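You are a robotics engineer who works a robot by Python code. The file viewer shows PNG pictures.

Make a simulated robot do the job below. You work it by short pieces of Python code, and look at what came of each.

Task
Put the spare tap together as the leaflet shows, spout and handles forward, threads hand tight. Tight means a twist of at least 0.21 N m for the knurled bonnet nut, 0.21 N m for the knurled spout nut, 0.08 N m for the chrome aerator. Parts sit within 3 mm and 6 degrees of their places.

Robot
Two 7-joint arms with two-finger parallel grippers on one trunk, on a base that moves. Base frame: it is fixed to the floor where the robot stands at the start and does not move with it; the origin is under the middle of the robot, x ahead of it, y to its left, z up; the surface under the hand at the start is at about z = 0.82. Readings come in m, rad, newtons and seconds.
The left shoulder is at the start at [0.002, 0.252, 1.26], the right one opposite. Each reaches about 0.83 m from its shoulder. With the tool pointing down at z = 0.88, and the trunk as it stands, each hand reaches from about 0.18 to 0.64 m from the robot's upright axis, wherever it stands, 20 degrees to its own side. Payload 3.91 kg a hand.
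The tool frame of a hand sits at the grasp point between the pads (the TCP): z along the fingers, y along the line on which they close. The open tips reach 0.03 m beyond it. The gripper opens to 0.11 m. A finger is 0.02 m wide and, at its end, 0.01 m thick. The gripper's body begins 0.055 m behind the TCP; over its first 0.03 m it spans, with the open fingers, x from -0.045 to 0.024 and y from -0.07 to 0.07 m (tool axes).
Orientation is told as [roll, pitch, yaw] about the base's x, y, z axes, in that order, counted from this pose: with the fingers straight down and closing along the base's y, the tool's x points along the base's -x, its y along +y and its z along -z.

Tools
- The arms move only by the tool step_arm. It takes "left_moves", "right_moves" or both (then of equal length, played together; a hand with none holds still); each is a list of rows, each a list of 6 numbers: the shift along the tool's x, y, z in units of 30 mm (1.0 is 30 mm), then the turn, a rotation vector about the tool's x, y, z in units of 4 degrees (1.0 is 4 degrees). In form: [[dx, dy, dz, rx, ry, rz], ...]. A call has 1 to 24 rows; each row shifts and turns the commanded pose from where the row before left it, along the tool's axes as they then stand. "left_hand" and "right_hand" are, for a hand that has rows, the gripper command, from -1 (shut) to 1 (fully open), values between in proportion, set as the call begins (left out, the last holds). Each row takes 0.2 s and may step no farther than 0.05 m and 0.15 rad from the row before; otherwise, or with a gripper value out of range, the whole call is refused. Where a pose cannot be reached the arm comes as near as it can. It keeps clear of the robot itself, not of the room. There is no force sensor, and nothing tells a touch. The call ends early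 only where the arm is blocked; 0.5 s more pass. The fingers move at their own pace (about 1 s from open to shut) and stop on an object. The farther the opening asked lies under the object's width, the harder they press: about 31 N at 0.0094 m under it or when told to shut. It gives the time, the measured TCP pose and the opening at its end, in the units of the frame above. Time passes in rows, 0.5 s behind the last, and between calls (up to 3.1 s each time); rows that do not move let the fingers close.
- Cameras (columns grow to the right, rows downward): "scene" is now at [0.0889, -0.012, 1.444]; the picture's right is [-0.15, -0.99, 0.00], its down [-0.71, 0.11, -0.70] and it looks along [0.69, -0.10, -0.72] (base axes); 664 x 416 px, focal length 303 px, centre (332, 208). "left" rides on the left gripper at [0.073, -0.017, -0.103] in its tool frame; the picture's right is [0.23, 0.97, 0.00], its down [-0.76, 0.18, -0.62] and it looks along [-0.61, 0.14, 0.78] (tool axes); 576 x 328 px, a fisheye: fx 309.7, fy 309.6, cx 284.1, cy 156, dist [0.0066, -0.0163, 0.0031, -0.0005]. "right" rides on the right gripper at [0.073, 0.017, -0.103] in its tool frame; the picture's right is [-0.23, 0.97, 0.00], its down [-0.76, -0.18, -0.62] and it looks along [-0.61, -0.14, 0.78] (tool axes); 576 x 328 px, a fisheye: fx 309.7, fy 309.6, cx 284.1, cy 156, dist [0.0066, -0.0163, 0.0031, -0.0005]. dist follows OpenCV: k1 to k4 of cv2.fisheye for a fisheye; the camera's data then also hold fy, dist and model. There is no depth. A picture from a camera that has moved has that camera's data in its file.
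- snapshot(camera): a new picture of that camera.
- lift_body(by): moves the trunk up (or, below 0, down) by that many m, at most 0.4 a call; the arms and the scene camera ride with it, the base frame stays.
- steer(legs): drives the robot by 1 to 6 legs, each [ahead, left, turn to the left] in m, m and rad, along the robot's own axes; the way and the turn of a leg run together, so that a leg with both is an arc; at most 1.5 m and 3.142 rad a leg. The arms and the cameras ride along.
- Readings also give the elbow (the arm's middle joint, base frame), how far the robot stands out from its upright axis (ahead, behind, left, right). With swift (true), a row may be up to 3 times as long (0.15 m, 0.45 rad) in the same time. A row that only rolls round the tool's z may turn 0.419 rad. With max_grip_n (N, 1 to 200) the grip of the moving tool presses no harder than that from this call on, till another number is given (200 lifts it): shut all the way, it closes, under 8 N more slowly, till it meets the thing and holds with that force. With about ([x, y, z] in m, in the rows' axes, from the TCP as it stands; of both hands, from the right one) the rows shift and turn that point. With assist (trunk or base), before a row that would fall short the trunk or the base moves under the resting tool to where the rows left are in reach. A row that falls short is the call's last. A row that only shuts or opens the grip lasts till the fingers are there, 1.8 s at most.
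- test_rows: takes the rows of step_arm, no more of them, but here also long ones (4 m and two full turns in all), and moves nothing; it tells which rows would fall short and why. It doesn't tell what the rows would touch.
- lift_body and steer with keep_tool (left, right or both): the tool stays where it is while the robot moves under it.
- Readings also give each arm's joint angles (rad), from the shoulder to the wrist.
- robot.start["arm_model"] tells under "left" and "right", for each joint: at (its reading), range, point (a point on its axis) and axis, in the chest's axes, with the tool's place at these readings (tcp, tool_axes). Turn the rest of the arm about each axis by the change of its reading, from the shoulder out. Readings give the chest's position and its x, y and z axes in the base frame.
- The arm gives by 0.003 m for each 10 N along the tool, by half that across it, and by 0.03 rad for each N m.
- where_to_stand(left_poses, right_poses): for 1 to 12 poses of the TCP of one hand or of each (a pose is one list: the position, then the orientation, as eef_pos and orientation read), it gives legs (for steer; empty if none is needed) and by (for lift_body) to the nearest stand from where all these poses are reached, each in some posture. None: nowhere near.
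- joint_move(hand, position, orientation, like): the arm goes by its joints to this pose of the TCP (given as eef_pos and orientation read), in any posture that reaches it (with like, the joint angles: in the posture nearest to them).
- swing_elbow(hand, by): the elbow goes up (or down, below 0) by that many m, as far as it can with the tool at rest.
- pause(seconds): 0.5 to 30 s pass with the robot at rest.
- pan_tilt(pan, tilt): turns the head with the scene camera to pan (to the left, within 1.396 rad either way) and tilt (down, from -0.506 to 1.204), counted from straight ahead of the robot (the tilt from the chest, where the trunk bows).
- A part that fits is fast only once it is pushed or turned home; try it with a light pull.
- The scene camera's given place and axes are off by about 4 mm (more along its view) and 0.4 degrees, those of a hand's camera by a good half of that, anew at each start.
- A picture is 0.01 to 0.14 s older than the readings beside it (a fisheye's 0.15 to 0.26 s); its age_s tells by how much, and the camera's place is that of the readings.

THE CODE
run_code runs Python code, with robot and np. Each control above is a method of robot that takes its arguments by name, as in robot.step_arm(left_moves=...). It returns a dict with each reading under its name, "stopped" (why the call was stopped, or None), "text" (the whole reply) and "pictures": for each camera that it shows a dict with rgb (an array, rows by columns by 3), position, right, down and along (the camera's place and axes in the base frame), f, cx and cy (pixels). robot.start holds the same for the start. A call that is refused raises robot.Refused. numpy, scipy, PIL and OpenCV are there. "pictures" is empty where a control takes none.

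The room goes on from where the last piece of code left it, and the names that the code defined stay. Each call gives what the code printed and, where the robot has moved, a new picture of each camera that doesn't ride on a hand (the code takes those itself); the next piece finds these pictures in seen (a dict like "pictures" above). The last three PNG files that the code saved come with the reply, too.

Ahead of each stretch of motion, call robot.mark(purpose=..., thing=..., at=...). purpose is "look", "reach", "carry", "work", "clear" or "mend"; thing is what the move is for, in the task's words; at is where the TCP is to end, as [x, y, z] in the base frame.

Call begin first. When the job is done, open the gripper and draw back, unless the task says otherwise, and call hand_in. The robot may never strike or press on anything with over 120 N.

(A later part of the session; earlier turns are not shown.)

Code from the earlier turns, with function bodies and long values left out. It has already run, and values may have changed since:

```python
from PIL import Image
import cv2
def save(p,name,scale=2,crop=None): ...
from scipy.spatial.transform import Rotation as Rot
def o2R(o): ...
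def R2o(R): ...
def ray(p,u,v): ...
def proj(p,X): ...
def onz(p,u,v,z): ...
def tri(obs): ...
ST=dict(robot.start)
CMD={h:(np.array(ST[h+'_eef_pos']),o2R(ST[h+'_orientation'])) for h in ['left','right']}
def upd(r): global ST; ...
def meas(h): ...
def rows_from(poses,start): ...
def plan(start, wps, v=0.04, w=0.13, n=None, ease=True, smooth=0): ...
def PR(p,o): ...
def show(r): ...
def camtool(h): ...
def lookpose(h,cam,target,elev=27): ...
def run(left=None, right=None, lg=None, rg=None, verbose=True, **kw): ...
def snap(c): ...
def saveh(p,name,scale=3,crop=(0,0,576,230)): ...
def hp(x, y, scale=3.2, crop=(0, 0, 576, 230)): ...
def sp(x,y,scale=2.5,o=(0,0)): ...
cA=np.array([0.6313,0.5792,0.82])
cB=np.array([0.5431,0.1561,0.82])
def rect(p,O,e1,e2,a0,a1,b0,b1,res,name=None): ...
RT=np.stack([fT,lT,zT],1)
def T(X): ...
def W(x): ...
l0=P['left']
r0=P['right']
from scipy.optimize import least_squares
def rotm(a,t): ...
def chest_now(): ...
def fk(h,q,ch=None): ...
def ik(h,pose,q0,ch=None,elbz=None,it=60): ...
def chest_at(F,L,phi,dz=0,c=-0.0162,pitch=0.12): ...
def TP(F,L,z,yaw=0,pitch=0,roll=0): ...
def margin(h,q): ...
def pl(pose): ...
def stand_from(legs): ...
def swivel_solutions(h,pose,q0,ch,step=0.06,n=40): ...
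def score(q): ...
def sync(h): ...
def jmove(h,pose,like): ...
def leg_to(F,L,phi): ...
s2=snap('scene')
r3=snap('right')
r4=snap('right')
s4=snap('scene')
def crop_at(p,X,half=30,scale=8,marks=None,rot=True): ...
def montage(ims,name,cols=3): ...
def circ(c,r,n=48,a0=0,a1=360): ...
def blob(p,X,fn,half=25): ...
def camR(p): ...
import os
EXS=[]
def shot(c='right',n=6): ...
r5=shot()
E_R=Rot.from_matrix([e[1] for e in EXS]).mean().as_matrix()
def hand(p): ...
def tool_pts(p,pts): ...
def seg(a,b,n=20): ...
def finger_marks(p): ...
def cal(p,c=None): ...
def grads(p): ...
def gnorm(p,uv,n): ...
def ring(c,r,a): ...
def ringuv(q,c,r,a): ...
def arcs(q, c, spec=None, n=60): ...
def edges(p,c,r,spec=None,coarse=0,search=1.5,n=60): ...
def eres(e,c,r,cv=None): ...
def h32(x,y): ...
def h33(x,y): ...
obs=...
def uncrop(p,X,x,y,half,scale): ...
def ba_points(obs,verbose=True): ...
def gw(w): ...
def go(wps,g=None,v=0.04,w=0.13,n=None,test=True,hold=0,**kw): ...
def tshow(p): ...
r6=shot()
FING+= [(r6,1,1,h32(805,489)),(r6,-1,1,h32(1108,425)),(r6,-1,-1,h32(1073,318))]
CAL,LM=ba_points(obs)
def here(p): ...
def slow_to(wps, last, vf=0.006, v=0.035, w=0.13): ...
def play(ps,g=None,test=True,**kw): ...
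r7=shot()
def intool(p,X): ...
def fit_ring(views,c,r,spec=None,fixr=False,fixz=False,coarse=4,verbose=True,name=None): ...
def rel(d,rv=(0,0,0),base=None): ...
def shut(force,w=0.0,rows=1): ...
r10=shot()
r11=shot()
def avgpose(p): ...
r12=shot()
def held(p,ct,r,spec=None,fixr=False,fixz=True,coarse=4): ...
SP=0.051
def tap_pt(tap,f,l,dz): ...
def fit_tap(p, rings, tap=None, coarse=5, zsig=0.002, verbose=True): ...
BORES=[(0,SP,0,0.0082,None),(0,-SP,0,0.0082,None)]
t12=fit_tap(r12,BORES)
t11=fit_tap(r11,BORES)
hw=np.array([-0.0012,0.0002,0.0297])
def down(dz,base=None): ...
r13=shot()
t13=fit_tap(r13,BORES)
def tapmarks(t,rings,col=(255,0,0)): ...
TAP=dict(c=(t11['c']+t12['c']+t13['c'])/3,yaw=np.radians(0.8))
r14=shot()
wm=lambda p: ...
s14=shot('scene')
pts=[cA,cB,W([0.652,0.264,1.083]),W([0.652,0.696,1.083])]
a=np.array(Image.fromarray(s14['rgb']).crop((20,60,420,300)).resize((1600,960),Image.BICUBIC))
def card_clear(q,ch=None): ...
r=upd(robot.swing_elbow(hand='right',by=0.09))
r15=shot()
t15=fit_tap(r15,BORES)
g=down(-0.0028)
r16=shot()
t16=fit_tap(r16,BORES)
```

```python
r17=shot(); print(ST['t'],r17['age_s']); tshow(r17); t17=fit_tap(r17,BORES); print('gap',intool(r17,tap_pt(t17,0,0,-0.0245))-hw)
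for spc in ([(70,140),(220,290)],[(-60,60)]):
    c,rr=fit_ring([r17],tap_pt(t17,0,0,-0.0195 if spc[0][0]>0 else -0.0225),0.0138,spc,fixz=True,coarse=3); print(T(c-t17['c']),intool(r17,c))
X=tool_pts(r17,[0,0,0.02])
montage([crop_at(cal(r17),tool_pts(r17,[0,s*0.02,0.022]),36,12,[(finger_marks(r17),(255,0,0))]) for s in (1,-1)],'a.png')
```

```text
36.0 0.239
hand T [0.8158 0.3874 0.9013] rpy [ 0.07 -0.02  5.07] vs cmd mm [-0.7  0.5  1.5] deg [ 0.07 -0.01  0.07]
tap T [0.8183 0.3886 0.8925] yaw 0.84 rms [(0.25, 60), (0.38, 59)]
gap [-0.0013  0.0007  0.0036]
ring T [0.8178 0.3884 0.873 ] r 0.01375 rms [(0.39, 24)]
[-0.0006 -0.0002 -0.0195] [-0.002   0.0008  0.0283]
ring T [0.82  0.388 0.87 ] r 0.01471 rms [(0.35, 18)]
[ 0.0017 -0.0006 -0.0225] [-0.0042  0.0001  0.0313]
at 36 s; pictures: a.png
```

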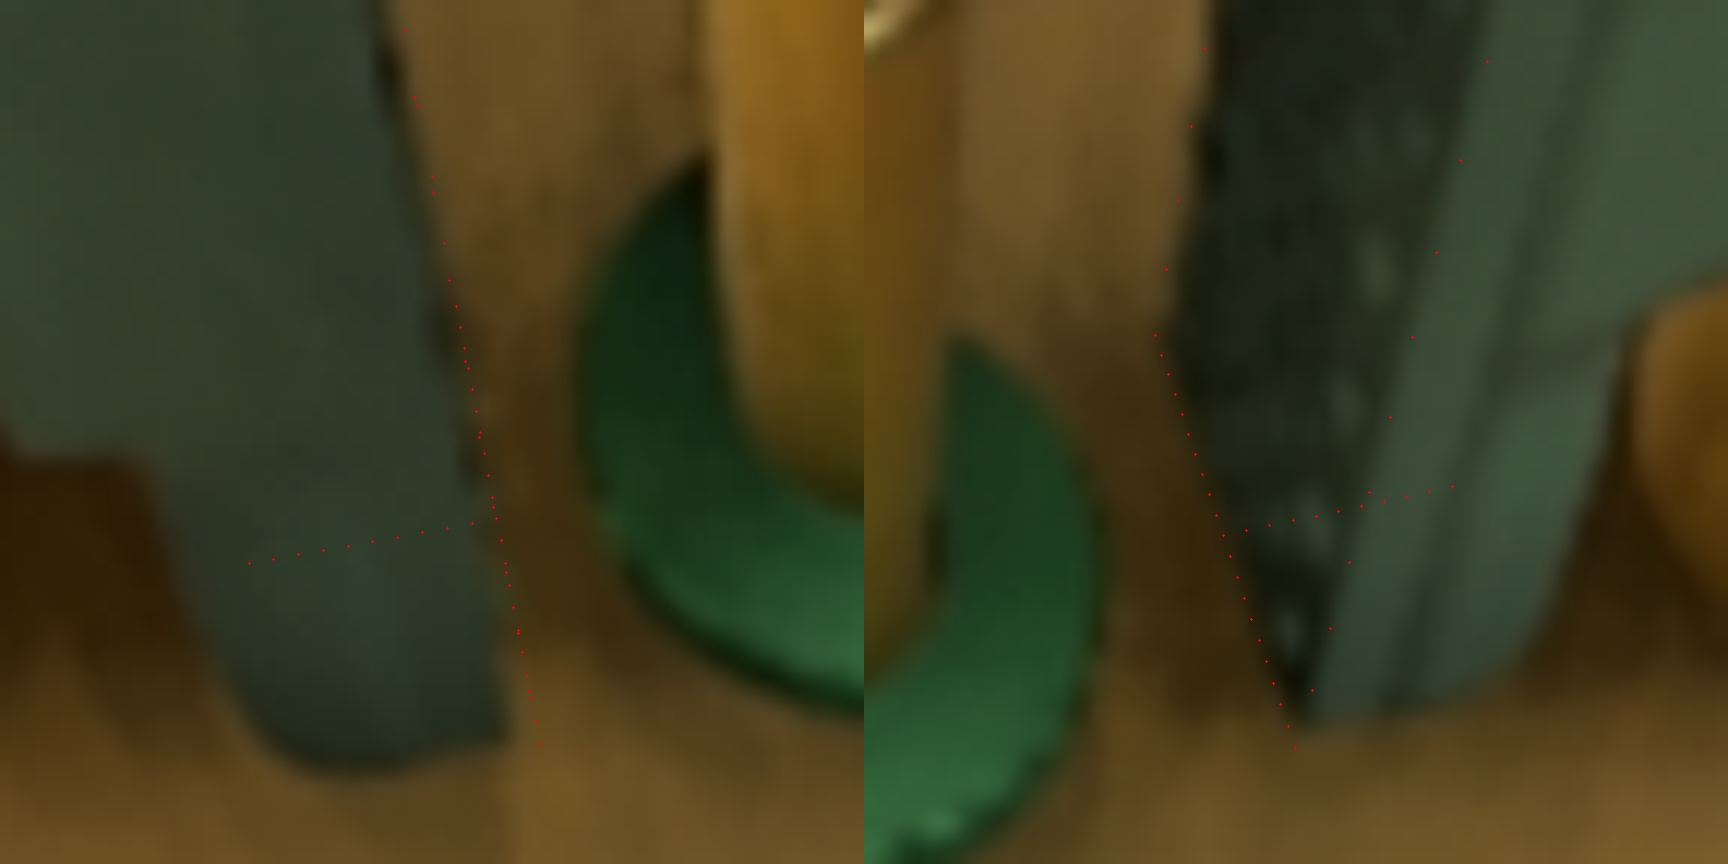

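```python
q17=cal(r17)
for s,xs,(x,y) in [(1,1,(508,745)),(-1,1,(441,730)),(-1,-1,(306,335))]:
    FING.append((r17,s,xs,uncrop(q17,tool_pts(r17,[0,s*0.02,0.022]),x,y,36,12)))
def cal2(p,c,dv):
    q=cal(p,c); t,R=hand(p); D=Rot.from_rotvec(dv[3:]).as_matrix()
    q['position']=t+dv[:3]+D@(q['position']-t)
    for k in('right','down','along'): q[k]=D@q[k]
    return q
TV=[(r11,t11),(r12,t12),(r13,t13),(r15,t15),(r17,t17)]
EO=[(p,s,edges(p,tap_pt(t,0,s*SP,0),0.0082)) for p,t in TV for s in(1,-1)]
obs2=dict(obs)
obs2['stud']=[(r11,*h32(181,338)),(r13,*h32(945,381)),(r17,*h32(937,141))]
obs2['boardBL']=[(r11,*h32(183,257)),(r12,*h32(542,410)),(r13,*h32(481,344)),(r17,*h32(402,214))]
obs2['boardBR']=[(r12,*h32(1285,319)),(r13,*h32(1304,247)),(r17,*h32(1353,111))]
obs2['green']=obs['green']+[(r7,*h32(946,409))]
obs2['peg2']=obs['peg2']+[(r7,*h32(1760,334))]; obs2['peg3']=obs['peg3']+[(r7,*h32(1564,88))]; obs2['rcap']=obs['rcap']+[(r7,*h32(1805,398))]
obs2['bon1']=obs['bon1']+[(r10,*h32(529,642))]; obs2['slA']=obs['slA']+[(r10,*h32(1537,528))]; obs2['h1']=obs['h1']+[(r10,*h32(453,311))]; obs2['bcap']=obs['bcap']+[(r10,*h32(1058,474))]
views=[r0,r3,r4,r5,r6,r7,r10,r11,r12,r13,r15,r17]; vi={id(p):i for i,p in enumerate(views)}
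keys=list(obs2); nv=len(views)
x0=np.r_[CAL,0.03,0.01,0.0005,TAP['c'],TAP['yaw'],SP,0.0082,np.zeros(6*nv),np.concatenate([tri(obs2[k])[0] for k in keys])]
def res(x):
    c=x[:6]; dv=x[15:15+6*nv].reshape(nv,6); X=x[15+6*nv:].reshape(-1,3); Q=[cal2(p,c,d) for p,d in zip(views,dv)]
    o=[c[:3]/0.002,c[3:]/0.004,[(x[6]-0.03)/0.0007,(x[7]-0.01)/0.0005,x[8]/0.002],(dv[:,:3]/0.0008).ravel(),(dv[:,3:]/0.002).ravel()]
    for p,s,xs,uv in FING: o.append((proj(cal(p,c),tool_pts(p,[xs*x[7],s*(p['w']+x[8])/2,x[6]]))-uv)/0.6)
    for k,Xk in zip(keys,X):
        for p,u,v in obs2[k]: o.append((proj(Q[vi[id(p)]],Xk)-[u,v])/0.5)
    tap=dict(c=x[9:12],yaw=x[12])
    for p,s,e in EO:
        o.append(((proj(Q[vi[id(p)]],ring(tap_pt(tap,0,s*x[13],0),x[14],e['a']))-e['uv'])*e['n']).sum(1)/1.2)
    return np.concatenate(o)
so=least_squares(res,x0,x_scale=0.001); x=so.x; sd=np.sqrt(np.diag(np.linalg.inv(so.jac.T@so.jac)))
print('cal',x[:3]*1000,np.degrees(x[3:6]),'sd',sd[:3]*1000,np.degrees(sd[3:6])); print('tip,hw,gap',x[6:9],sd[6:9]); print('tap',T(x[9:12]),np.degrees(x[12]),x[13:15],sd[9:15])
print(np.round(np.c_[T(x[15:15+6*nv].reshape(nv,6)[:,:3])*1000,np.degrees(T(x[15:15+6*nv].reshape(nv,6)[:,3:]))],2))
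LM={k:X for k,X in zip(keys,x[15+6*nv:].reshape(-1,3))}
for k in LM: print(k,T(LM[k]))
print(np.round(so.fun[9+6*nv:9+6*nv+2*len(FING)],1), np.sqrt(np.mean(so.fun**2)))
print(np.mean([e[0] for e in EXS],0),np.std([e[0] for e in EXS],0),np.degrees(Rot.from_matrix([e[1]@E_R.T for e in EXS]).as_rotvec()).mean(0),np.degrees(Rot.from_matrix([e[1]@E_R.T for e in EXS]).as_rotvec()).std(0))
```

```text
cal [-1.599   1.1509 -0.3865] [-0.0683 -0.0437 -0.2251] sd [0.5508 0.3042 0.8907] [0.0956 0.1626 0.1046]
tip,hw,gap [0.03   0.0099 0.0022] [0.0007 0.0001 0.0004]
tap [0.8171 0.3885 0.894 ] 0.6601130500427623 [0.051  0.0083] [0.0006 0.0004 0.0012 0.0023 0.0003 0.0001]
[[-0.78 -0.43 -0.84 -0.06  0.07  0.03]
 [ 0.63  0.8   0.06  0.04 -0.02 -0.  ]
 [ 0.28  0.77 -0.02  0.02 -0.05  0.15]
 [-0.36  0.9  -0.34  0.03  0.06  0.12]
 [ 0.89 -0.56  0.37  0.02 -0.01 -0.03]
 [-0.97 -0.99  1.07 -0.02  0.04  0.03]
 [ 0.33 -0.49 -0.31  0.   -0.05 -0.18]
 [ 0.35  0.43  0.01 -0.02 -0.03  0.07]
 [-0.05  0.27  0.41  0.02 -0.02 -0.03]
 [-0.31 -0.97  0.76  0.   -0.06 -0.04]
 [-0.46  0.42 -0.28  0.04 -0.   -0.06]
 [ 0.46 -0.15 -0.9  -0.06  0.08  0.04]]
green [ 0.6815 -0.1259  0.8287]
bon1 [ 0.6459 -0.0205  0.8424]
bon2 [ 0.7951 -0.044   0.843 ]
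slA [ 0.5656 -0.2448  0.8662]
h1 [ 0.7486 -0.0173  0.8452]
bstem [0.5987 0.0407 0.8907]
rstem [0.5979 0.1005 0.8907]
bcap [ 0.6419 -0.1556  0.8398]
white1 [ 0.5077 -0.0046  0.8269]
rcap [ 0.5357 -0.0634  0.8399]
peg1 [ 0.5296 -0.0199  0.8342]
peg2 [ 0.5305 -0.0798  0.8352]
peg3 [ 0.5316 -0.1495  0.8358]
hub [ 0.7797 -0.1707  0.8665]
stud [0.818  0.3885 0.9261]
boardBL [0.8861 0.4985 0.8505]
boardBR [0.8866 0.2806 0.8522]
[ 0.8  0.1  0.1  1.   0.1 -0.2 -0.9  0.7  0.  -0.6 -0.8 -0.6  0.9 -1.8 -1.1  1.  -0.2 -0.2  0.3  0. ] 0.3863122433994677
[ 0.0729  0.0173 -0.1016] [0.0011 0.001  0.0006] [-0.0324  0.0109 -0.0143] [0.0492 0.0807 0.0899]
at 36 s; pictures: none, as the robot has not moved
```

```python
CAL=x[:6].copy(); TAP=dict(c=x[9:12].copy(),yaw=x[12]); BORES=[(0,SP,0,0.0083,None),(0,-SP,0,0.0083,None)]
a1,_=held(r12,[-0.0005,0,0.0268],0.0138,[(120,240),(70,85),(275,290)]); a2,_=held(r12,[-0.0005,0,0.03],0.0138,[(-60,60)]);a3,_=held(r12,[-0.0005,0,0.0268],0.0072,[(-70,70)]); a4,_=held(r12,[-0.0005,0,0.03],0.0072,[(110,250)])
hw=(a1+a2+a3+a4)/4; hw[2]=0.03
for p in (r12,r13,r15,r17):
    t=fit_tap(p,BORES); print('gap',intool(p,tap_pt(t,0,0,-0.0245))-hw)
# O-rings from the earlier pictures
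print(tri([(s2,*sp(758,619)),(s4,*sp(1091,677)),(l0,*sp(455,214))])[0]@RT, tri([(s2,*sp(818,622)),(s4,*sp(1157,687)),(l0,*sp(350,178)),(cal(r0),*h33(96,602))])[0]@RT)
print(T(onz(cal(r0),*h33(96,602),0.836)))
oR=onz(cal(r0),*h33(96,602),0.836)
montage([crop_at(cal(r0),oR,20,14),crop_at(l0,W([0.53,0.1,0.836]),20,14),crop_at(s4,W([0.53,0.07,0.836]),28,10)],'a.png')
```

```text
held [-0.0015 -0.0003  0.0268] r 0.01365
held [-0.0003  0.0003  0.03  ] r 0.01344
held [-0.0018  0.0001  0.0268] r 0.0077
held [-0.001 -0.     0.03 ] r 0.00728
tap T [0.8172 0.3881 0.8935] yaw 0.64 rms [(0.36, 60), (0.34, 58)]
gap [ 0.0033 -0.005   0.0853]
tap T [0.8175 0.3894 0.893 ] yaw 0.7 rms [(0.37, 58), (0.27, 60)]
gap [0.0024 0.0002 0.05  ]
tap T [0.8177 0.388  0.8942] yaw 0.78 rms [(0.31, 57), (0.36, 60)]
gap [0.0001 0.0005 0.0004]
tap T [0.8167 0.3886 0.8948] yaw 0.61 rms [(0.21, 60), (0.37, 60)]
gap [0.0002 0.001  0.001 ]
[0.5283 0.1042 0.8446] [0.5324 0.0437 0.8375]
[0.5303 0.0418 0.836 ]
at 36 s; pictures: a.png
```

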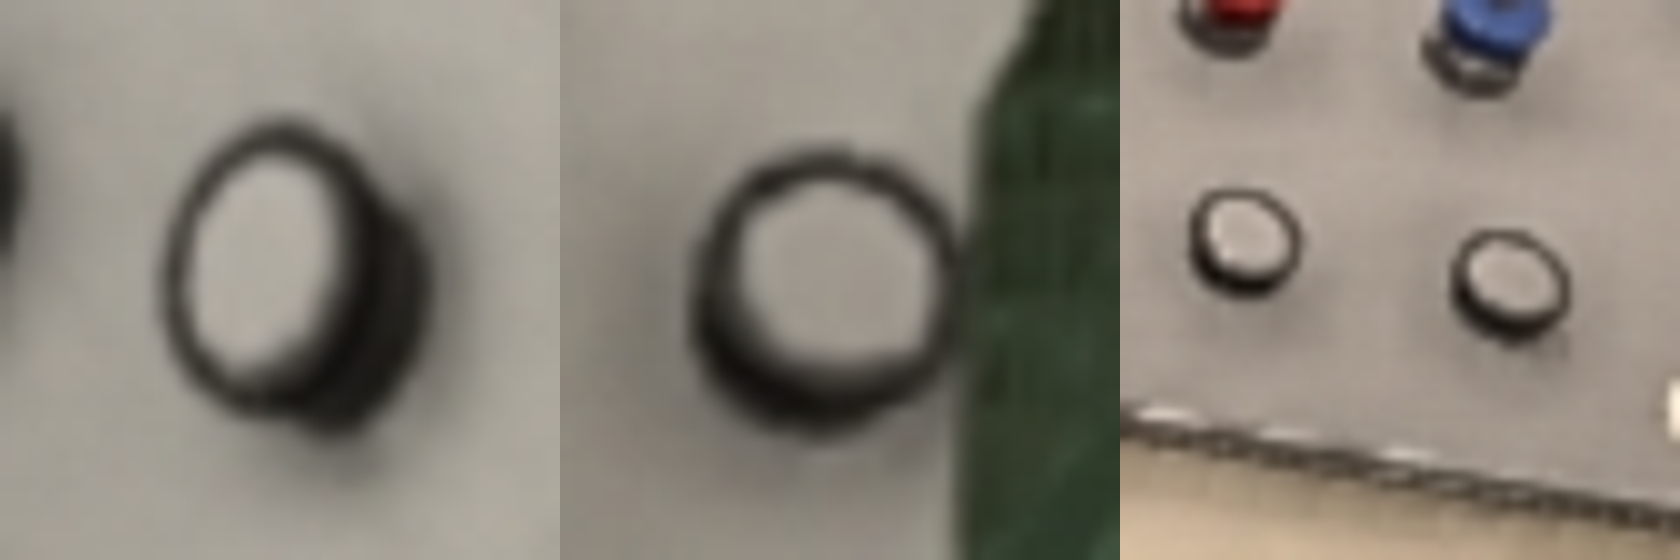

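```python
def predict(ps,q0,verbose=True,Wt=None):
    q=np.array(q0,float); out=[]; prev=fk('right',q)[:2]
    for pose in ps:
        for sub in plan(prev,[pose],n=3,ease=False): q,e=ik('right',sub,q,it=6)
        prev=pose; out.append((q.copy(),e))
    if verbose:
        cl=[card_clear(q)[0] for q,e in out]
        print('end q',np.round(q,2),'elb',np.round(T(fk('right',q)[2][3]),3),'min clear',min(cl),'at row',int(np.argmin(cl)),'max j2',round(max(q[1] for q,e in out),2),'min margin',np.round(np.min([margin('right',q) for q,e in out],0),2),'err',round(max(e for q,e in out),4))
    return out
for pa,pb in ((r11,r12),(r12,r13),(r13,r14)):
    ps=plan(fk('right',pa['q'])[:2],[fk('right',pb['q'])[:2]]); predict(ps,pa['q']); print('   real',np.round(pb['q'],2))
for yaw in (0,-45,45):
    ps=plan(CMD['right'],[TP(0.817,0.388,0.97,yaw=5),TP(0.78,0.17,0.97,yaw=yaw*0.3),TP(0.62,0.05,0.95,yaw=yaw*0.7),TP(0.53,0.041,0.90,yaw=yaw)])
    predict(ps,ST['right_joint angles']); print(len(ps),robot.test_rows(right_moves=rows_from(ps,CMD['right']))['text'])
```

```text
end q [ 0.93  0.84 -0.5   1.28  0.97 -1.82  0.96] elb [0.649 0.142 1.12 ] min clear 0.087 at row 5 max j2 1.23 min margin [1.58 1.24 2.07 0.97 1.62 0.19 2.04] err 0.0
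   real [ 0.93  0.84 -0.49  1.28  0.96 -1.82  0.96]
end q [ 0.87  0.83 -0.5   1.26  0.95 -1.74  0.95] elb [0.642 0.137 1.106] min clear 0.074 at row 0 max j2 0.83 min margin [2.02 1.23 2.07 1.22 1.91 0.26 2.06] err 0.0
   real [ 0.86  0.83 -0.49  1.25  0.95 -1.74  0.94]
end q [ 0.81  0.8  -0.51  1.19  0.92 -1.63  0.92] elb [0.633 0.138 1.089] min clear 0.06 at row 1 max j2 0.82 min margin [1.96 1.2  2.06 1.16 1.93 0.32 2.07] err 0.0
   real [ 0.81  0.8  -0.5   1.19  0.91 -1.64  0.92]
end q [ 1.11  2.11 -2.11  2.48  0.78 -0.75  1.6 ] elb [ 0.514 -0.154  1.329] min clear 0.11 at row 0 max j2 2.15 min margin [1.64 0.41 0.46 0.03 1.32 0.57 1.4 ] err 0.0
16 every row is in reach
end q [ 1.16  2.13 -2.13  2.48  0.8  -0.78  2.35] elb [ 0.507 -0.159  1.324] min clear 0.11 at row 0 max j2 2.15 min margin [1.64 0.41 0.43 0.03 1.32 0.57 0.65] err 0.0
16 every row is in reach
end q [ 1.06  2.1  -2.07  2.48  0.77 -0.73  0.85] elb [ 0.521 -0.149  1.333] min clear 0.11 at row 0 max j2 2.15 min margin [1.64 0.41 0.49 0.03 1.32 0.57 1.91] err 0.0
16 every row is in reach
at 36 s; pictures: scene
```

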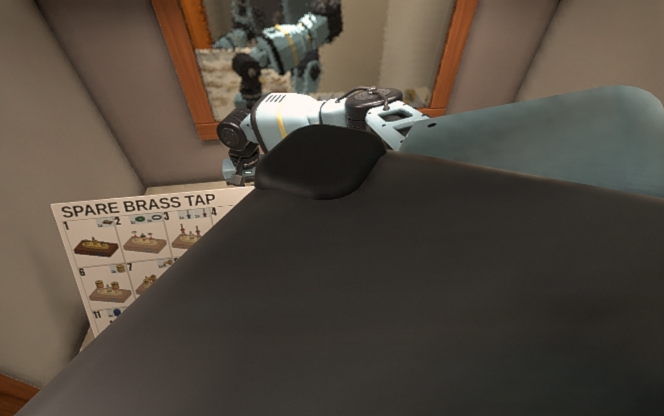

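```python
def trip(wps,last=None,g=None,vf=0.012,v=0.045,w=0.14,hold=1,dry=False,minclear=0.075,**kw):
    ps=plan(CMD['right'],wps,v,w) if wps else []
    if last is not None: ps+=plan(ps[-1] if ps else CMD['right'],[last],vf,w,ease=False)
    ps+=[ps[-1]]*hold
    out=predict(ps,ST['right_joint angles']); print('rows',len(ps))
    if dry: return ps
    assert min(card_clear(q)[0] for q,e in out)>minclear and max(e for q,e in out)<1e-3
    return play(ps,g,**kw)
def smooth_wps(wps,k=2,cut=0.25):
    # round the corners (Chaikin), keeping both ends
    pts=[CMD['right']]+list(wps)
    def mix(a,b,f): return a[0]+(b[0]-a[0])*f,a[1]@Rot.from_rotvec(Rot.from_matrix(a[1].T@b[1]).as_rotvec()*f).as_matrix()
    for _ in range(k):
        new=[pts[0]]
        for i,(a,b) in enumerate(zip(pts[:-1],pts[1:])):
            f=min(cut,0.03/max(np.linalg.norm(b[0]-a[0]),1e-6))
            if i>0: new.append(mix(a,b,f))
            if i<len(pts)-2: new.append(mix(a,b,1-f))
        pts=new+[pts[-1]]
    return pts[1:]
robot.mark(purpose='reach',thing='O-ring',at=[float(x) for x in W([0.531,0.042,0.859])])
c0=T(CMD['right'][0])
trip(smooth_wps([TP(c0[0],c0[1],0.975,yaw=5),TP(0.78,0.17,0.97,yaw=3),TP(0.62,0.02,0.95),TP(0.545,0.02,0.925),TP(0.531,0.04,0.885)]),TP(0.531,0.041,0.878),g=0.040)
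r18=shot(); tshow(r18); saveh(r18,'a.png',3.2)
```

```text
end q [ 1.23  2.07 -2.23  2.43  0.74 -0.76  1.61] elb [ 0.519 -0.156  1.306] min clear 0.111 at row 0 max j2 2.23 min margin [1.65 0.33 0.33 0.05 1.32 0.58 1.39] err 0.0
rows 17
t 39.6 T [0.5305 0.0407 0.8783] w 0.0396 q [ 1.24  2.09 -2.23  2.43  0.76 -0.76  1.57] elbT [ 0.513 -0.158  1.306]
hand T [0.5314 0.0412 0.8792] rpy [0.19 0.09 0.16] vs cmd mm [0.4 0.2 1.2] deg [0.19 0.09 0.16]
at 40 s; pictures: scene, a.png
```

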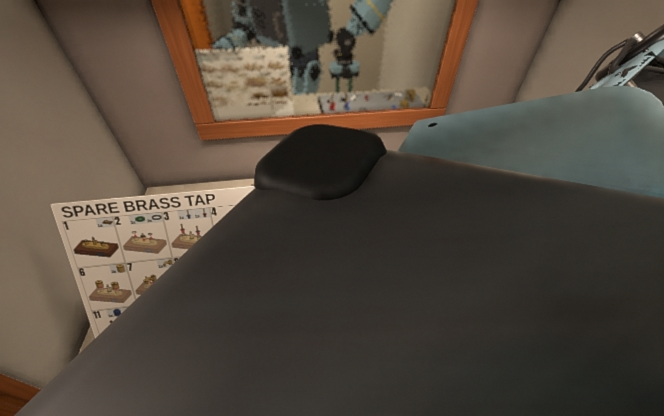

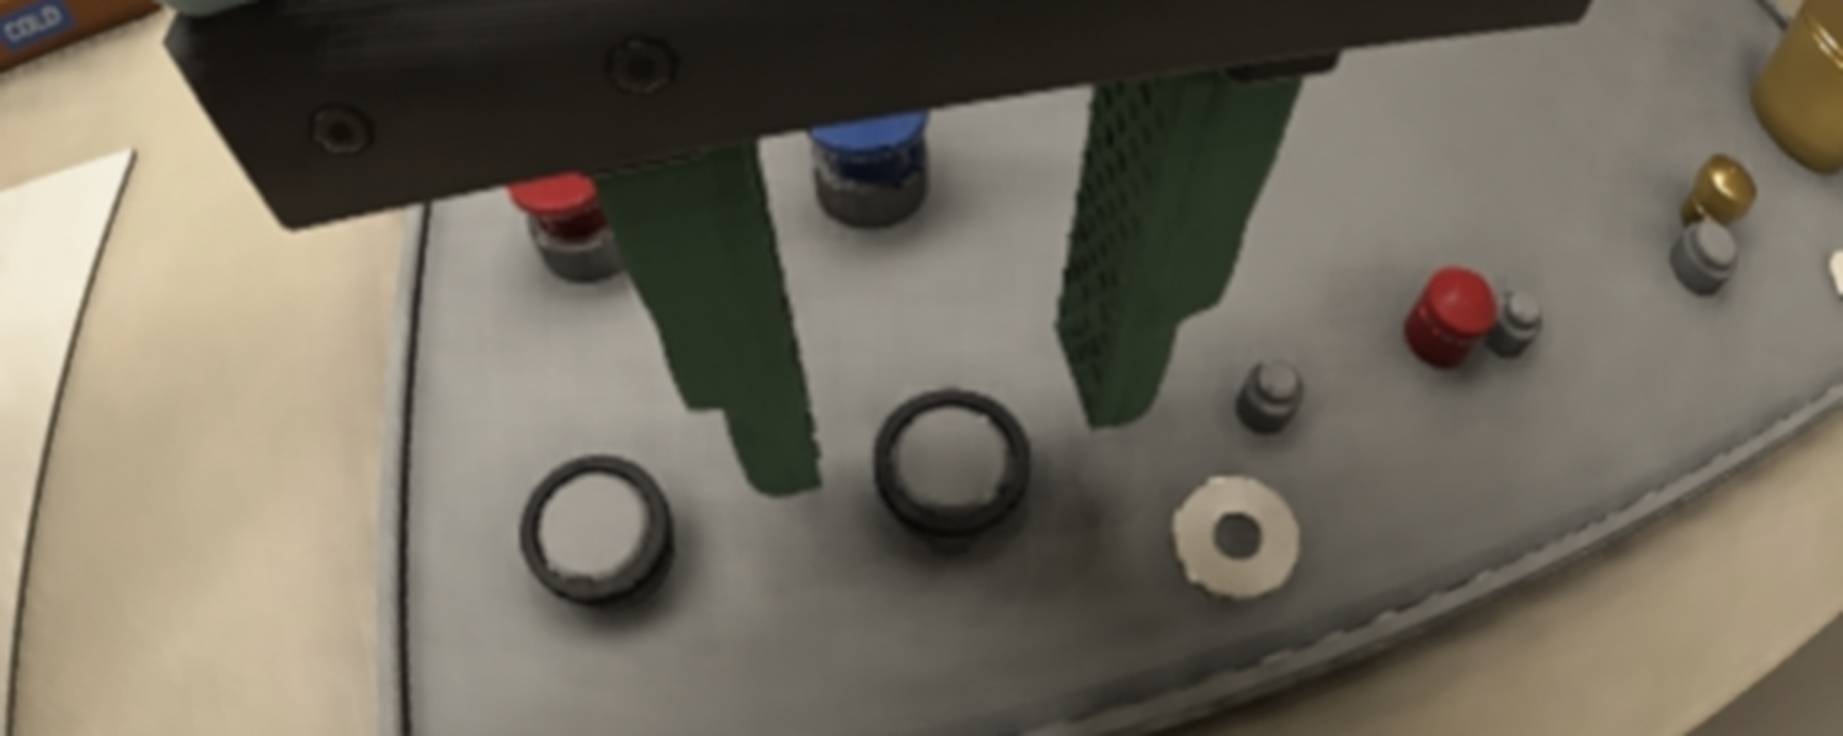

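```python
X,e=tri([(cal(r0),*h33(98,602)),(cal(r18),*h32(952,462))]); print(T(X),e)
oR,ro=fit_ring([r0,r18],X,0.0128,[(80,280)],coarse=2)
oR1,ro1=fit_ring([r18],oR,ro,[(60,300)],fixz=True); print(intool(r18,oR1))
oL,_=fit_ring([r18],oR+W([0,0.06,0]),ro1,[(60,300)],fixz=True,coarse=6)
w1,rw=fit_ring([r18,r6,r0],LM['white1'],0.0115,[(60,300)],coarse=4)
montage([crop_at(cal(r18),c,36,8,[(circ(c,ro1),(255,0,0)),(circ(c-[0,0,c[2]-0.826],0.0115),(0,255,255))]) for c in (oR1,oL)]+[crop_at(cal(r0),oR,18,16,[(circ(oR,ro1),(255,0,0)),(circ(oR-[0,0,oR[2]-0.826],0.0115),(0,255,255))])],'a.png')
```

```text
[0.5294 0.041  0.8349] [array([-0.1, -1.2]), array([1. , 2.5])]
ring T [0.5285 0.0407 0.8352] r 0.01288 rms [(0.57, 25), (0.14, 33)]
ring T [0.5283 0.0408 0.8352] r 0.01302 rms [(0.26, 41)]
[ 0.003  -0.0006  0.044 ]
ring T [0.5276 0.1009 0.8352] r 0.01308 rms [(0.18, 41)]
ring T [ 0.5059 -0.004   0.8262] r 0.01133 rms [(0.41, 40), (0.15, 41), (0.74, 14)]
at 40 s; pictures: a.png
```

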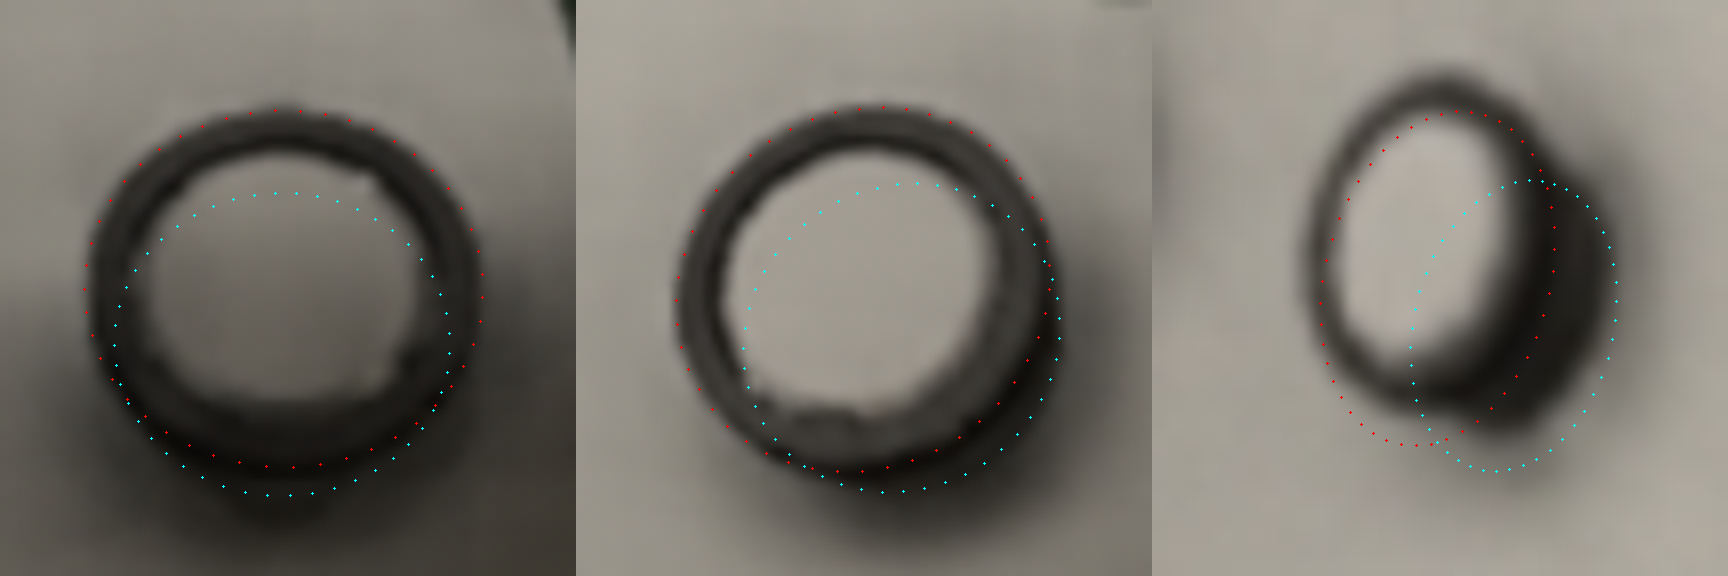

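```python
def descend(d,fr=(0.3,0.65,0.88,1.0),lat_first=True):
    # d in tool axes; the sideways part is done in the first rows
    ps=[]
    for i,f in enumerate(fr):
        fl=min(1,(i+1)/max(1,len(fr)//2)) if lat_first else f
        ps.append(rel([d[0]*fl,d[1]*fl,d[2]*f]))
    return ps
d=intool(r18,oR1)-[0,0,0.0262]; print(d)
play(descend(d),test=False)
shut(8,rows=1)
r19=shot(); tshow(r19); saveh(r19,'a.png',3.2)
```

```text
[ 0.003  -0.0006  0.0178]
t 40.9 T [0.5282 0.0392 0.8621] w 0.0396 q [ 1.21  2.01 -2.28  2.39  0.67 -0.72  1.68] elbT [ 0.531 -0.147  1.3  ]
t 42.4 T [0.5289 0.0403 0.8625] w 0.0255 q [ 1.21  2.01 -2.28  2.39  0.67 -0.71  1.68] elbT [ 0.532 -0.146  1.304]
hand T [0.5284 0.0395 0.8618] rpy [0.45 0.15 0.25] vs cmd mm [ 0.4 -0.9  1.6] deg [0.45 0.15 0.25]
at 42 s; pictures: scene, a.png
```

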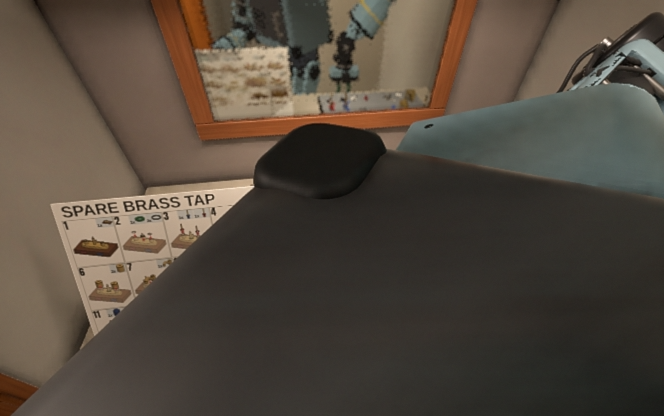

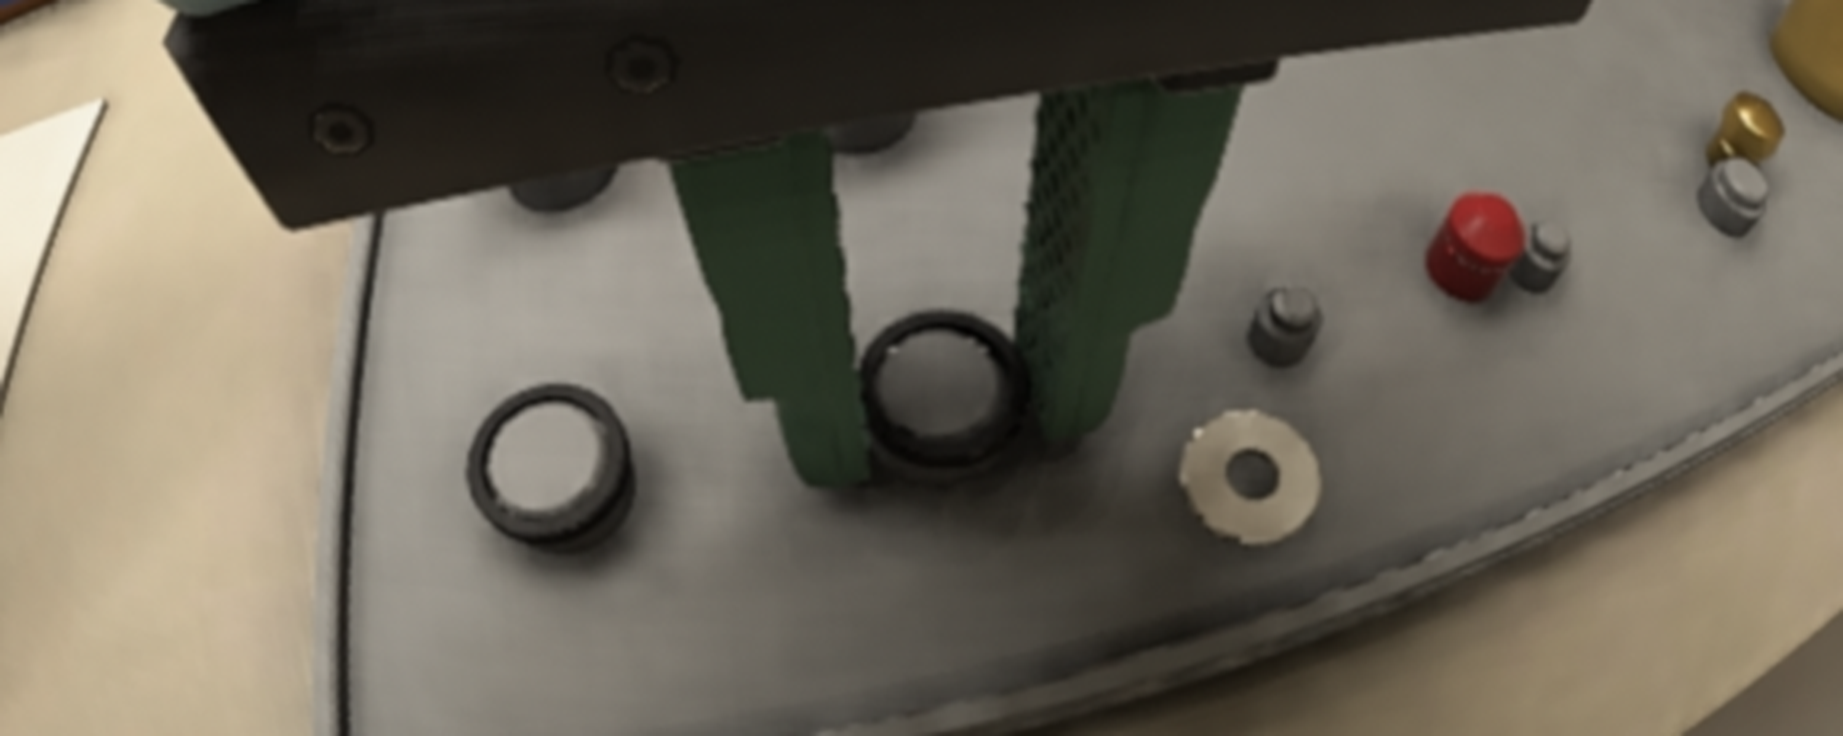

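```python
def tapT(l,f=0,dz=0): return T(tap_pt(TAP,f,l,dz))
vr=tapT(-SP); vl=tapT(SP); print(vr,vl)
robot.mark(purpose='carry',thing='O-ring',at=[float(x) for x in W([vr[0],vr[1],0.918])])
c0=T(CMD['right'][0])
pre=[down(-0.003),down(-0.010)]
ps=pre+plan(pre[-1],smooth_wps([TP(c0[0],c0[1],0.89),TP(0.545,0.015,0.93),TP(0.63,0.02,0.955),TP(0.79,0.18,0.965),TP(vr[0],vr[1],0.96),TP(vr[0],vr[1],0.936)])[2:],0.045,0.14)
ps+=[TP(vr[0],vr[1],0.93),TP(vr[0],vr[1],0.929)]
predict(ps,ST['right_joint angles']); print(len(ps)); print(np.round([T(p[0]) for p in ps],3))
```

```text
[0.8177 0.3375 0.894 ] [0.8165 0.4394 0.894 ]
end q [ 1.15  1.15 -1.25  1.35  1.4  -1.36  1.14] elb [0.666 0.078 1.189] min clear 0.126 at row 17 max j2 2.23 min margin [1.75 0.34 0.28 0.06 1.31 0.6  1.31] err 0.0
18
[[0.528 0.04  0.863]
 [0.528 0.04  0.87 ]
 [0.531 0.037 0.891]
 [0.547 0.02  0.924]
 [0.585 0.017 0.942]
 [0.624 0.027 0.952]
 [0.658 0.051 0.956]
 [0.689 0.079 0.959]
 [0.719 0.109 0.961]
 [0.748 0.139 0.962]
 [0.775 0.171 0.964]
 [0.792 0.209 0.964]
 [0.802 0.25  0.963]
 [0.81  0.291 0.961]
 [0.817 0.332 0.954]
 [0.818 0.337 0.936]
 [0.818 0.337 0.93 ]
 [0.818 0.337 0.929]]
at 42 s; pictures: none, as the robot has not moved
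```

```python
def mix(a,b,f): return a[0]+(b[0]-a[0])*f,a[1]@Rot.from_rotvec(Rot.from_matrix(a[1].T@b[1]).as_rotvec()*f).as_matrix()
def flow(wps,v0=0.006,v1=0.003,vmax=0.047,wmax=0.14,k=0.75,start=None,rad=0.035):
    pts=[start or CMD['right']]+list(wps)
    for _ in range(3):
        new=[pts[0]]
        for i,(a,b) in enumerate(zip(pts[:-1],pts[1:])):
            f=min(0.3,rad/max(np.linalg.norm(b[0]-a[0]),1e-6))
            if i>0: new.append(mix(a,b,f))
            if i<len(pts)-2: new.append(mix(a,b,1-f))
        pts=new+[pts[-1]]
    dl=np.array([np.linalg.norm(b[0]-a[0]) for a,b in zip(pts[:-1],pts[1:])])
    da=np.array([np.linalg.norm(Rot.from_matrix(a[1].T@b[1]).as_rotvec()) for a,b in zip(pts[:-1],pts[1:])])
    s=np.r_[0,np.cumsum(np.maximum(np.maximum(dl,da/wmax*vmax),1e-9))]; S=s[-1]
    ss=np.linspace(0,S,2000); vv=np.minimum(vmax,np.minimum(v0*0.7+k*1.2*ss,v1*0.7+k*1.2*(S-ss)))
    tt=np.r_[0,np.cumsum(np.diff(ss)/(0.5*(vv[1:]+vv[:-1])))]; n=int(np.ceil(tt[-1]))
    out=[]
    for c in np.interp(np.arange(1,n+1)/n*tt[-1],tt,ss):
        i=min(max(np.searchsorted(s,c)-1,0),len(pts)-2); out.append(mix(pts[i],pts[i+1],np.clip((c-s[i])/(s[i+1]-s[i]),0,1)))
    return out
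def safe_play(ps,g=None,minclear=0.075,dry=False,**kw):
    out=predict(ps,ST['right_joint angles']); print('rows',len(ps))
    if dry: return
    assert min(card_clear(q)[0] for q,e in out)>minclear and max(e for q,e in out)<1e-3
    return play(ps,g,**kw)
ps=flow([TP(c0[0],c0[1],0.89),TP(0.548,0.015,0.935),TP(0.63,0.02,0.955),TP(0.79,0.18,0.965),TP(vr[0],vr[1],0.96),TP(vr[0],vr[1],0.929)],v0=0.003)
print(np.round([T(p[0]) for p in ps],3))
safe_play(ps)
r20=shot(); tshow(r20); saveh(r20,'a.png',3.2)
```

```text
[[0.528 0.04  0.863]
 [0.528 0.04  0.871]
 [0.53  0.037 0.89 ]
 [0.547 0.022 0.924]
 [0.587 0.017 0.945]
 [0.63  0.031 0.953]
 [0.667 0.059 0.957]
 [0.7   0.09  0.959]
 [0.732 0.123 0.961]
 [0.762 0.158 0.963]
 [0.786 0.197 0.964]
 [0.8   0.24  0.963]
 [0.809 0.285 0.961]
 [0.816 0.325 0.954]
 [0.818 0.337 0.94 ]
 [0.818 0.337 0.932]
 [0.818 0.337 0.929]]
end q [ 1.16  1.15 -1.25  1.35  1.4  -1.36  1.14] elb [0.667 0.078 1.189] min clear 0.126 at row 16 max j2 2.23 min margin [1.75 0.33 0.28 0.06 1.31 0.61 1.31] err 0.0
rows 17
t 46.2 T [0.8167 0.3366 0.9299] w 0.0254 q [ 1.12  1.16 -1.19  1.37  1.38 -1.38  1.14] elbT [0.666 0.075 1.184]
hand T [0.8166 0.3361 0.9288] rpy [ 0.05 -0.05  0.13] vs cmd mm [-1.2 -1.3 -0.2] deg [ 0.05 -0.05  0.13]
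at 46 s; pictures: scene, a.png
```

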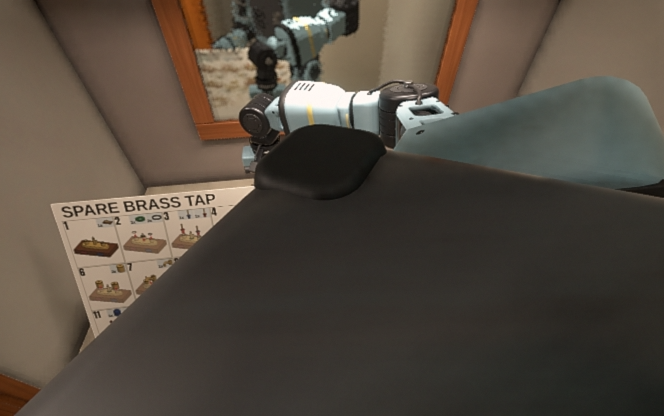

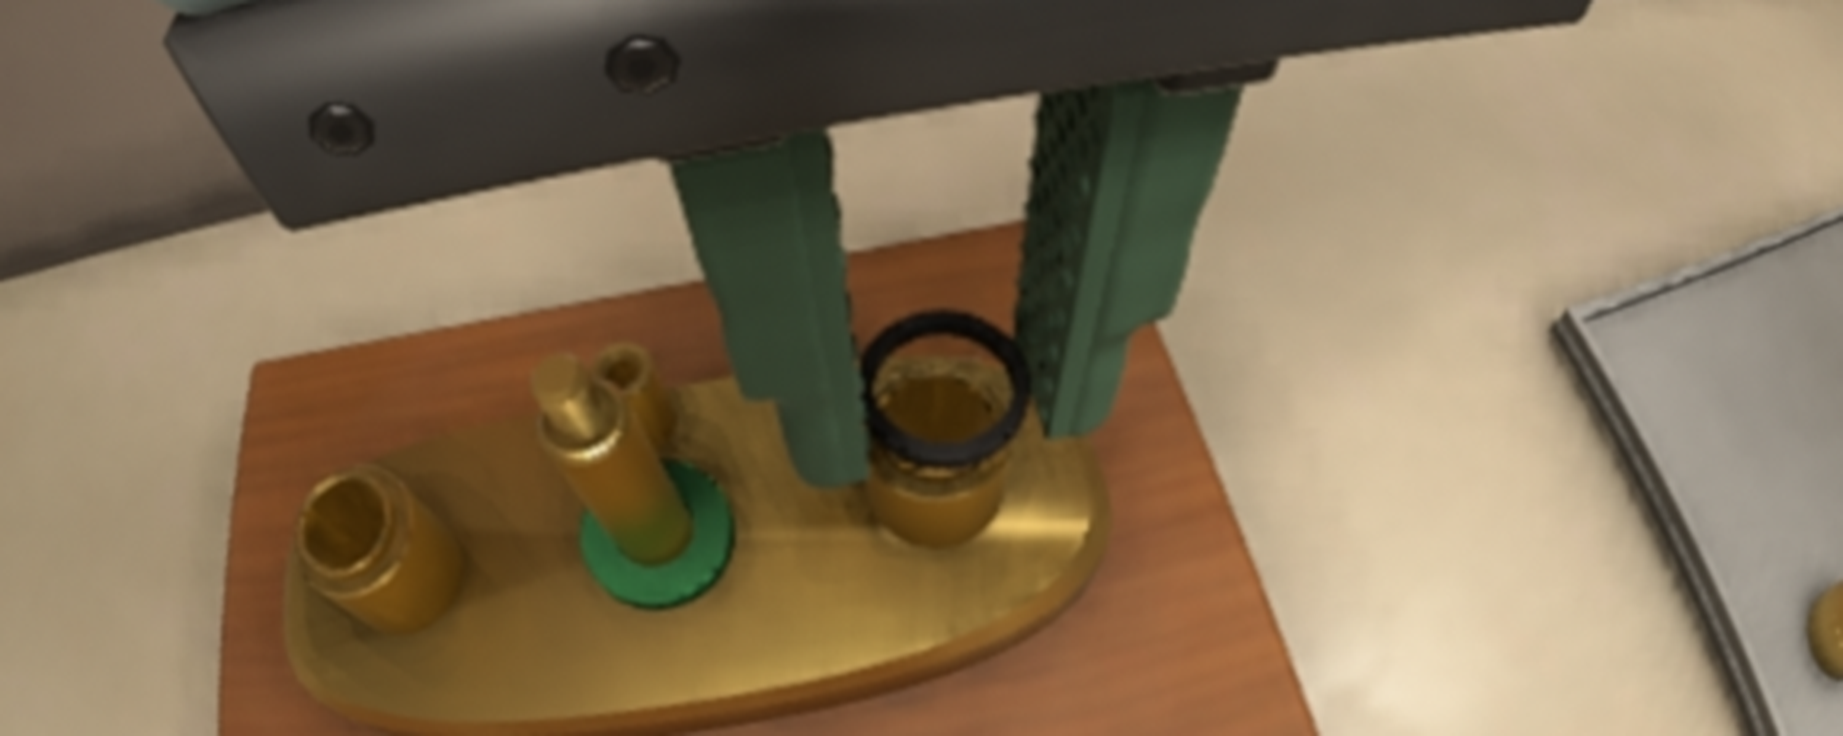

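```python
GREEN=(0,0,-0.0213,0.01375,[(60,130),(230,300)])
t20=fit_tap(r20,[BORES[0],(0,-SP,0,0.0083,[(90,270)]),GREEN],coarse=4)
h1,ra=held(r20,[0,0,0.0265],0.0131,[(-60,60),(120,240)]); h2,rb_=held(r20,[0,0,0.0265],0.0097,[(-80,80),(100,260)])
hr=(h1+h2)/2
d=intool(r20,tap_pt(t20,0,-SP,-0.0035+0.0015))-hr; print('gap',d)
M2=[(0,s*SP,dz,r) for s in(1,-1) for dz,r in [(0,0.0083),(-0.0035,0.0122),(-0.0245,0.0122)]]+[GREEN,(0,0,0.0322,0.0035)]
montage([crop_at(cal(r20),tap_pt(t20,0,l,dz),40,8,tapmarks(t20,M2)+[(circ(tool_pts(r20,hr),ra),(0,255,255)),(circ(tool_pts(r20,hr),rb_),(0,255,255))]) for l,dz in ((SP,-0.008),(0,0),(-SP,-0.002))],'a.png')
```

```text
tap T [0.8166 0.3882 0.8922] yaw 0.74 rms [(0.32, 60), (0.55, 26), (0.56, 20)]
held [-0.001   0.0002  0.0265] r 0.01361
held [-0.0008  0.0002  0.0265] r 0.00961
gap [0.0002 0.0008 0.0121]
at 46 s; pictures: a.png
```

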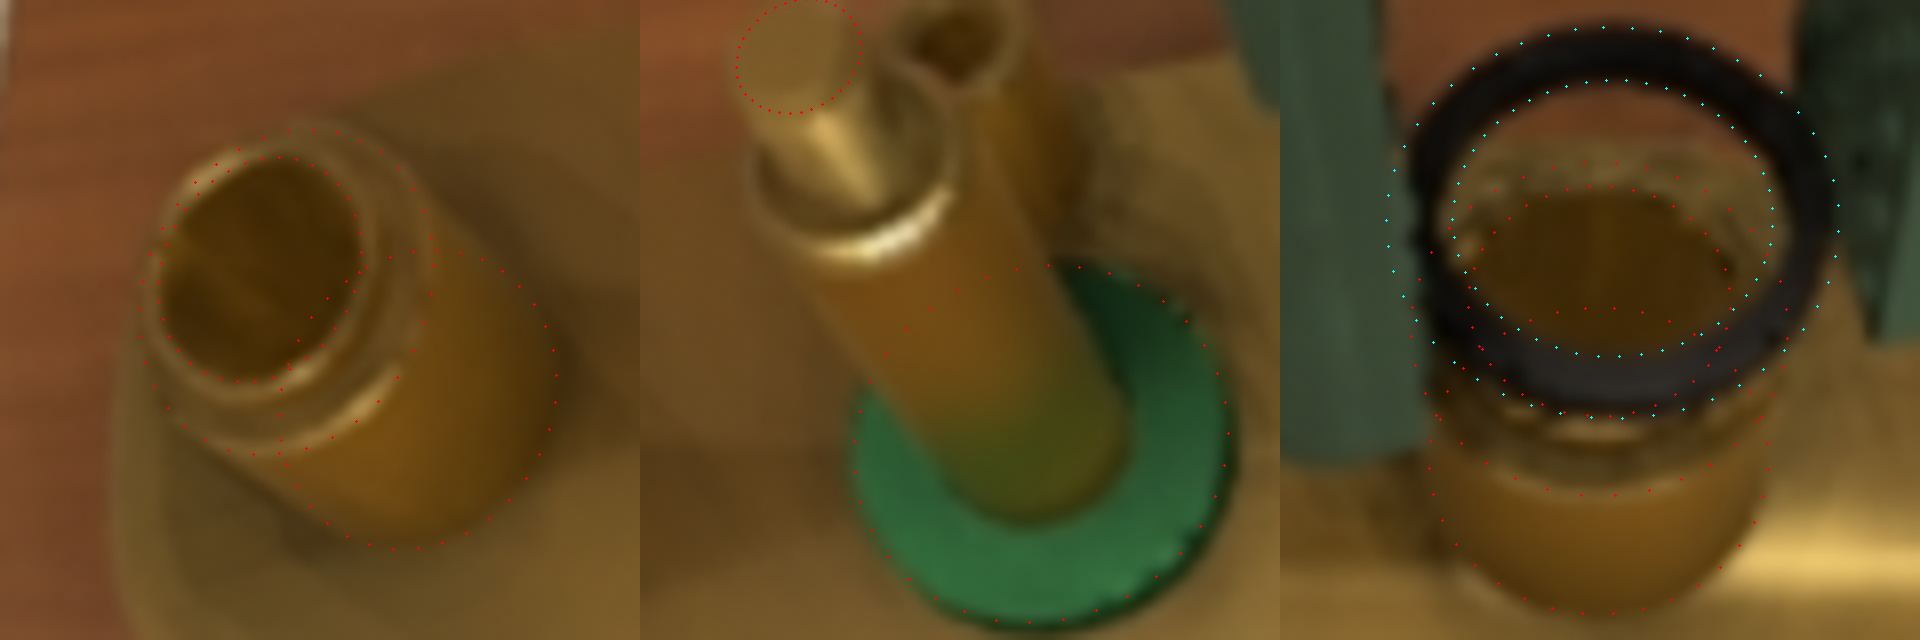

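```python
play(descend([0.0002,0.0008,0.0115],fr=(0.25,0.55,0.8,0.95,1.0)),test=False)
r21=shot(); tshow(r21)
t21=fit_tap(r21,[BORES[0],(0,-SP,0,0.0083,None),GREEN],coarse=4)
h1,ra=held(r21,[0,0,0.0265],0.0131,[(-60,60),(120,240)])
print('gap',intool(r21,tap_pt(t21,0,-SP,-0.002))-h1)
montage([crop_at(cal(r21),tap_pt(t21,0,-SP,-0.002),40,10,m) for m in (None,tapmarks(t21,M2)+[(circ(tool_pts(r21,hr),0.0133),(0,255,255))])],'a.png')
```

```text
t 47.3 T [0.8173 0.3383 0.9214] w 0.0254 q [ 1.11  1.14 -1.19  1.35  1.38 -1.37  1.14] elbT [0.666 0.076 1.18 ]
hand T [0.8174 0.337  0.9215] rpy [ 0.11 -0.11  0.06] vs cmd mm [-0.1 -1.3  4. ] deg [ 0.11 -0.11  0.06]
tap T [0.8209 0.3896 0.889 ] yaw 1.92 rms [(0.37, 59), (0.72, 30), (0.79, 6)]
held [-0.001   0.      0.0265] r 0.01362
gap [-0.0042  0.0015  0.0081]
at 47 s; pictures: scene, a.png
```

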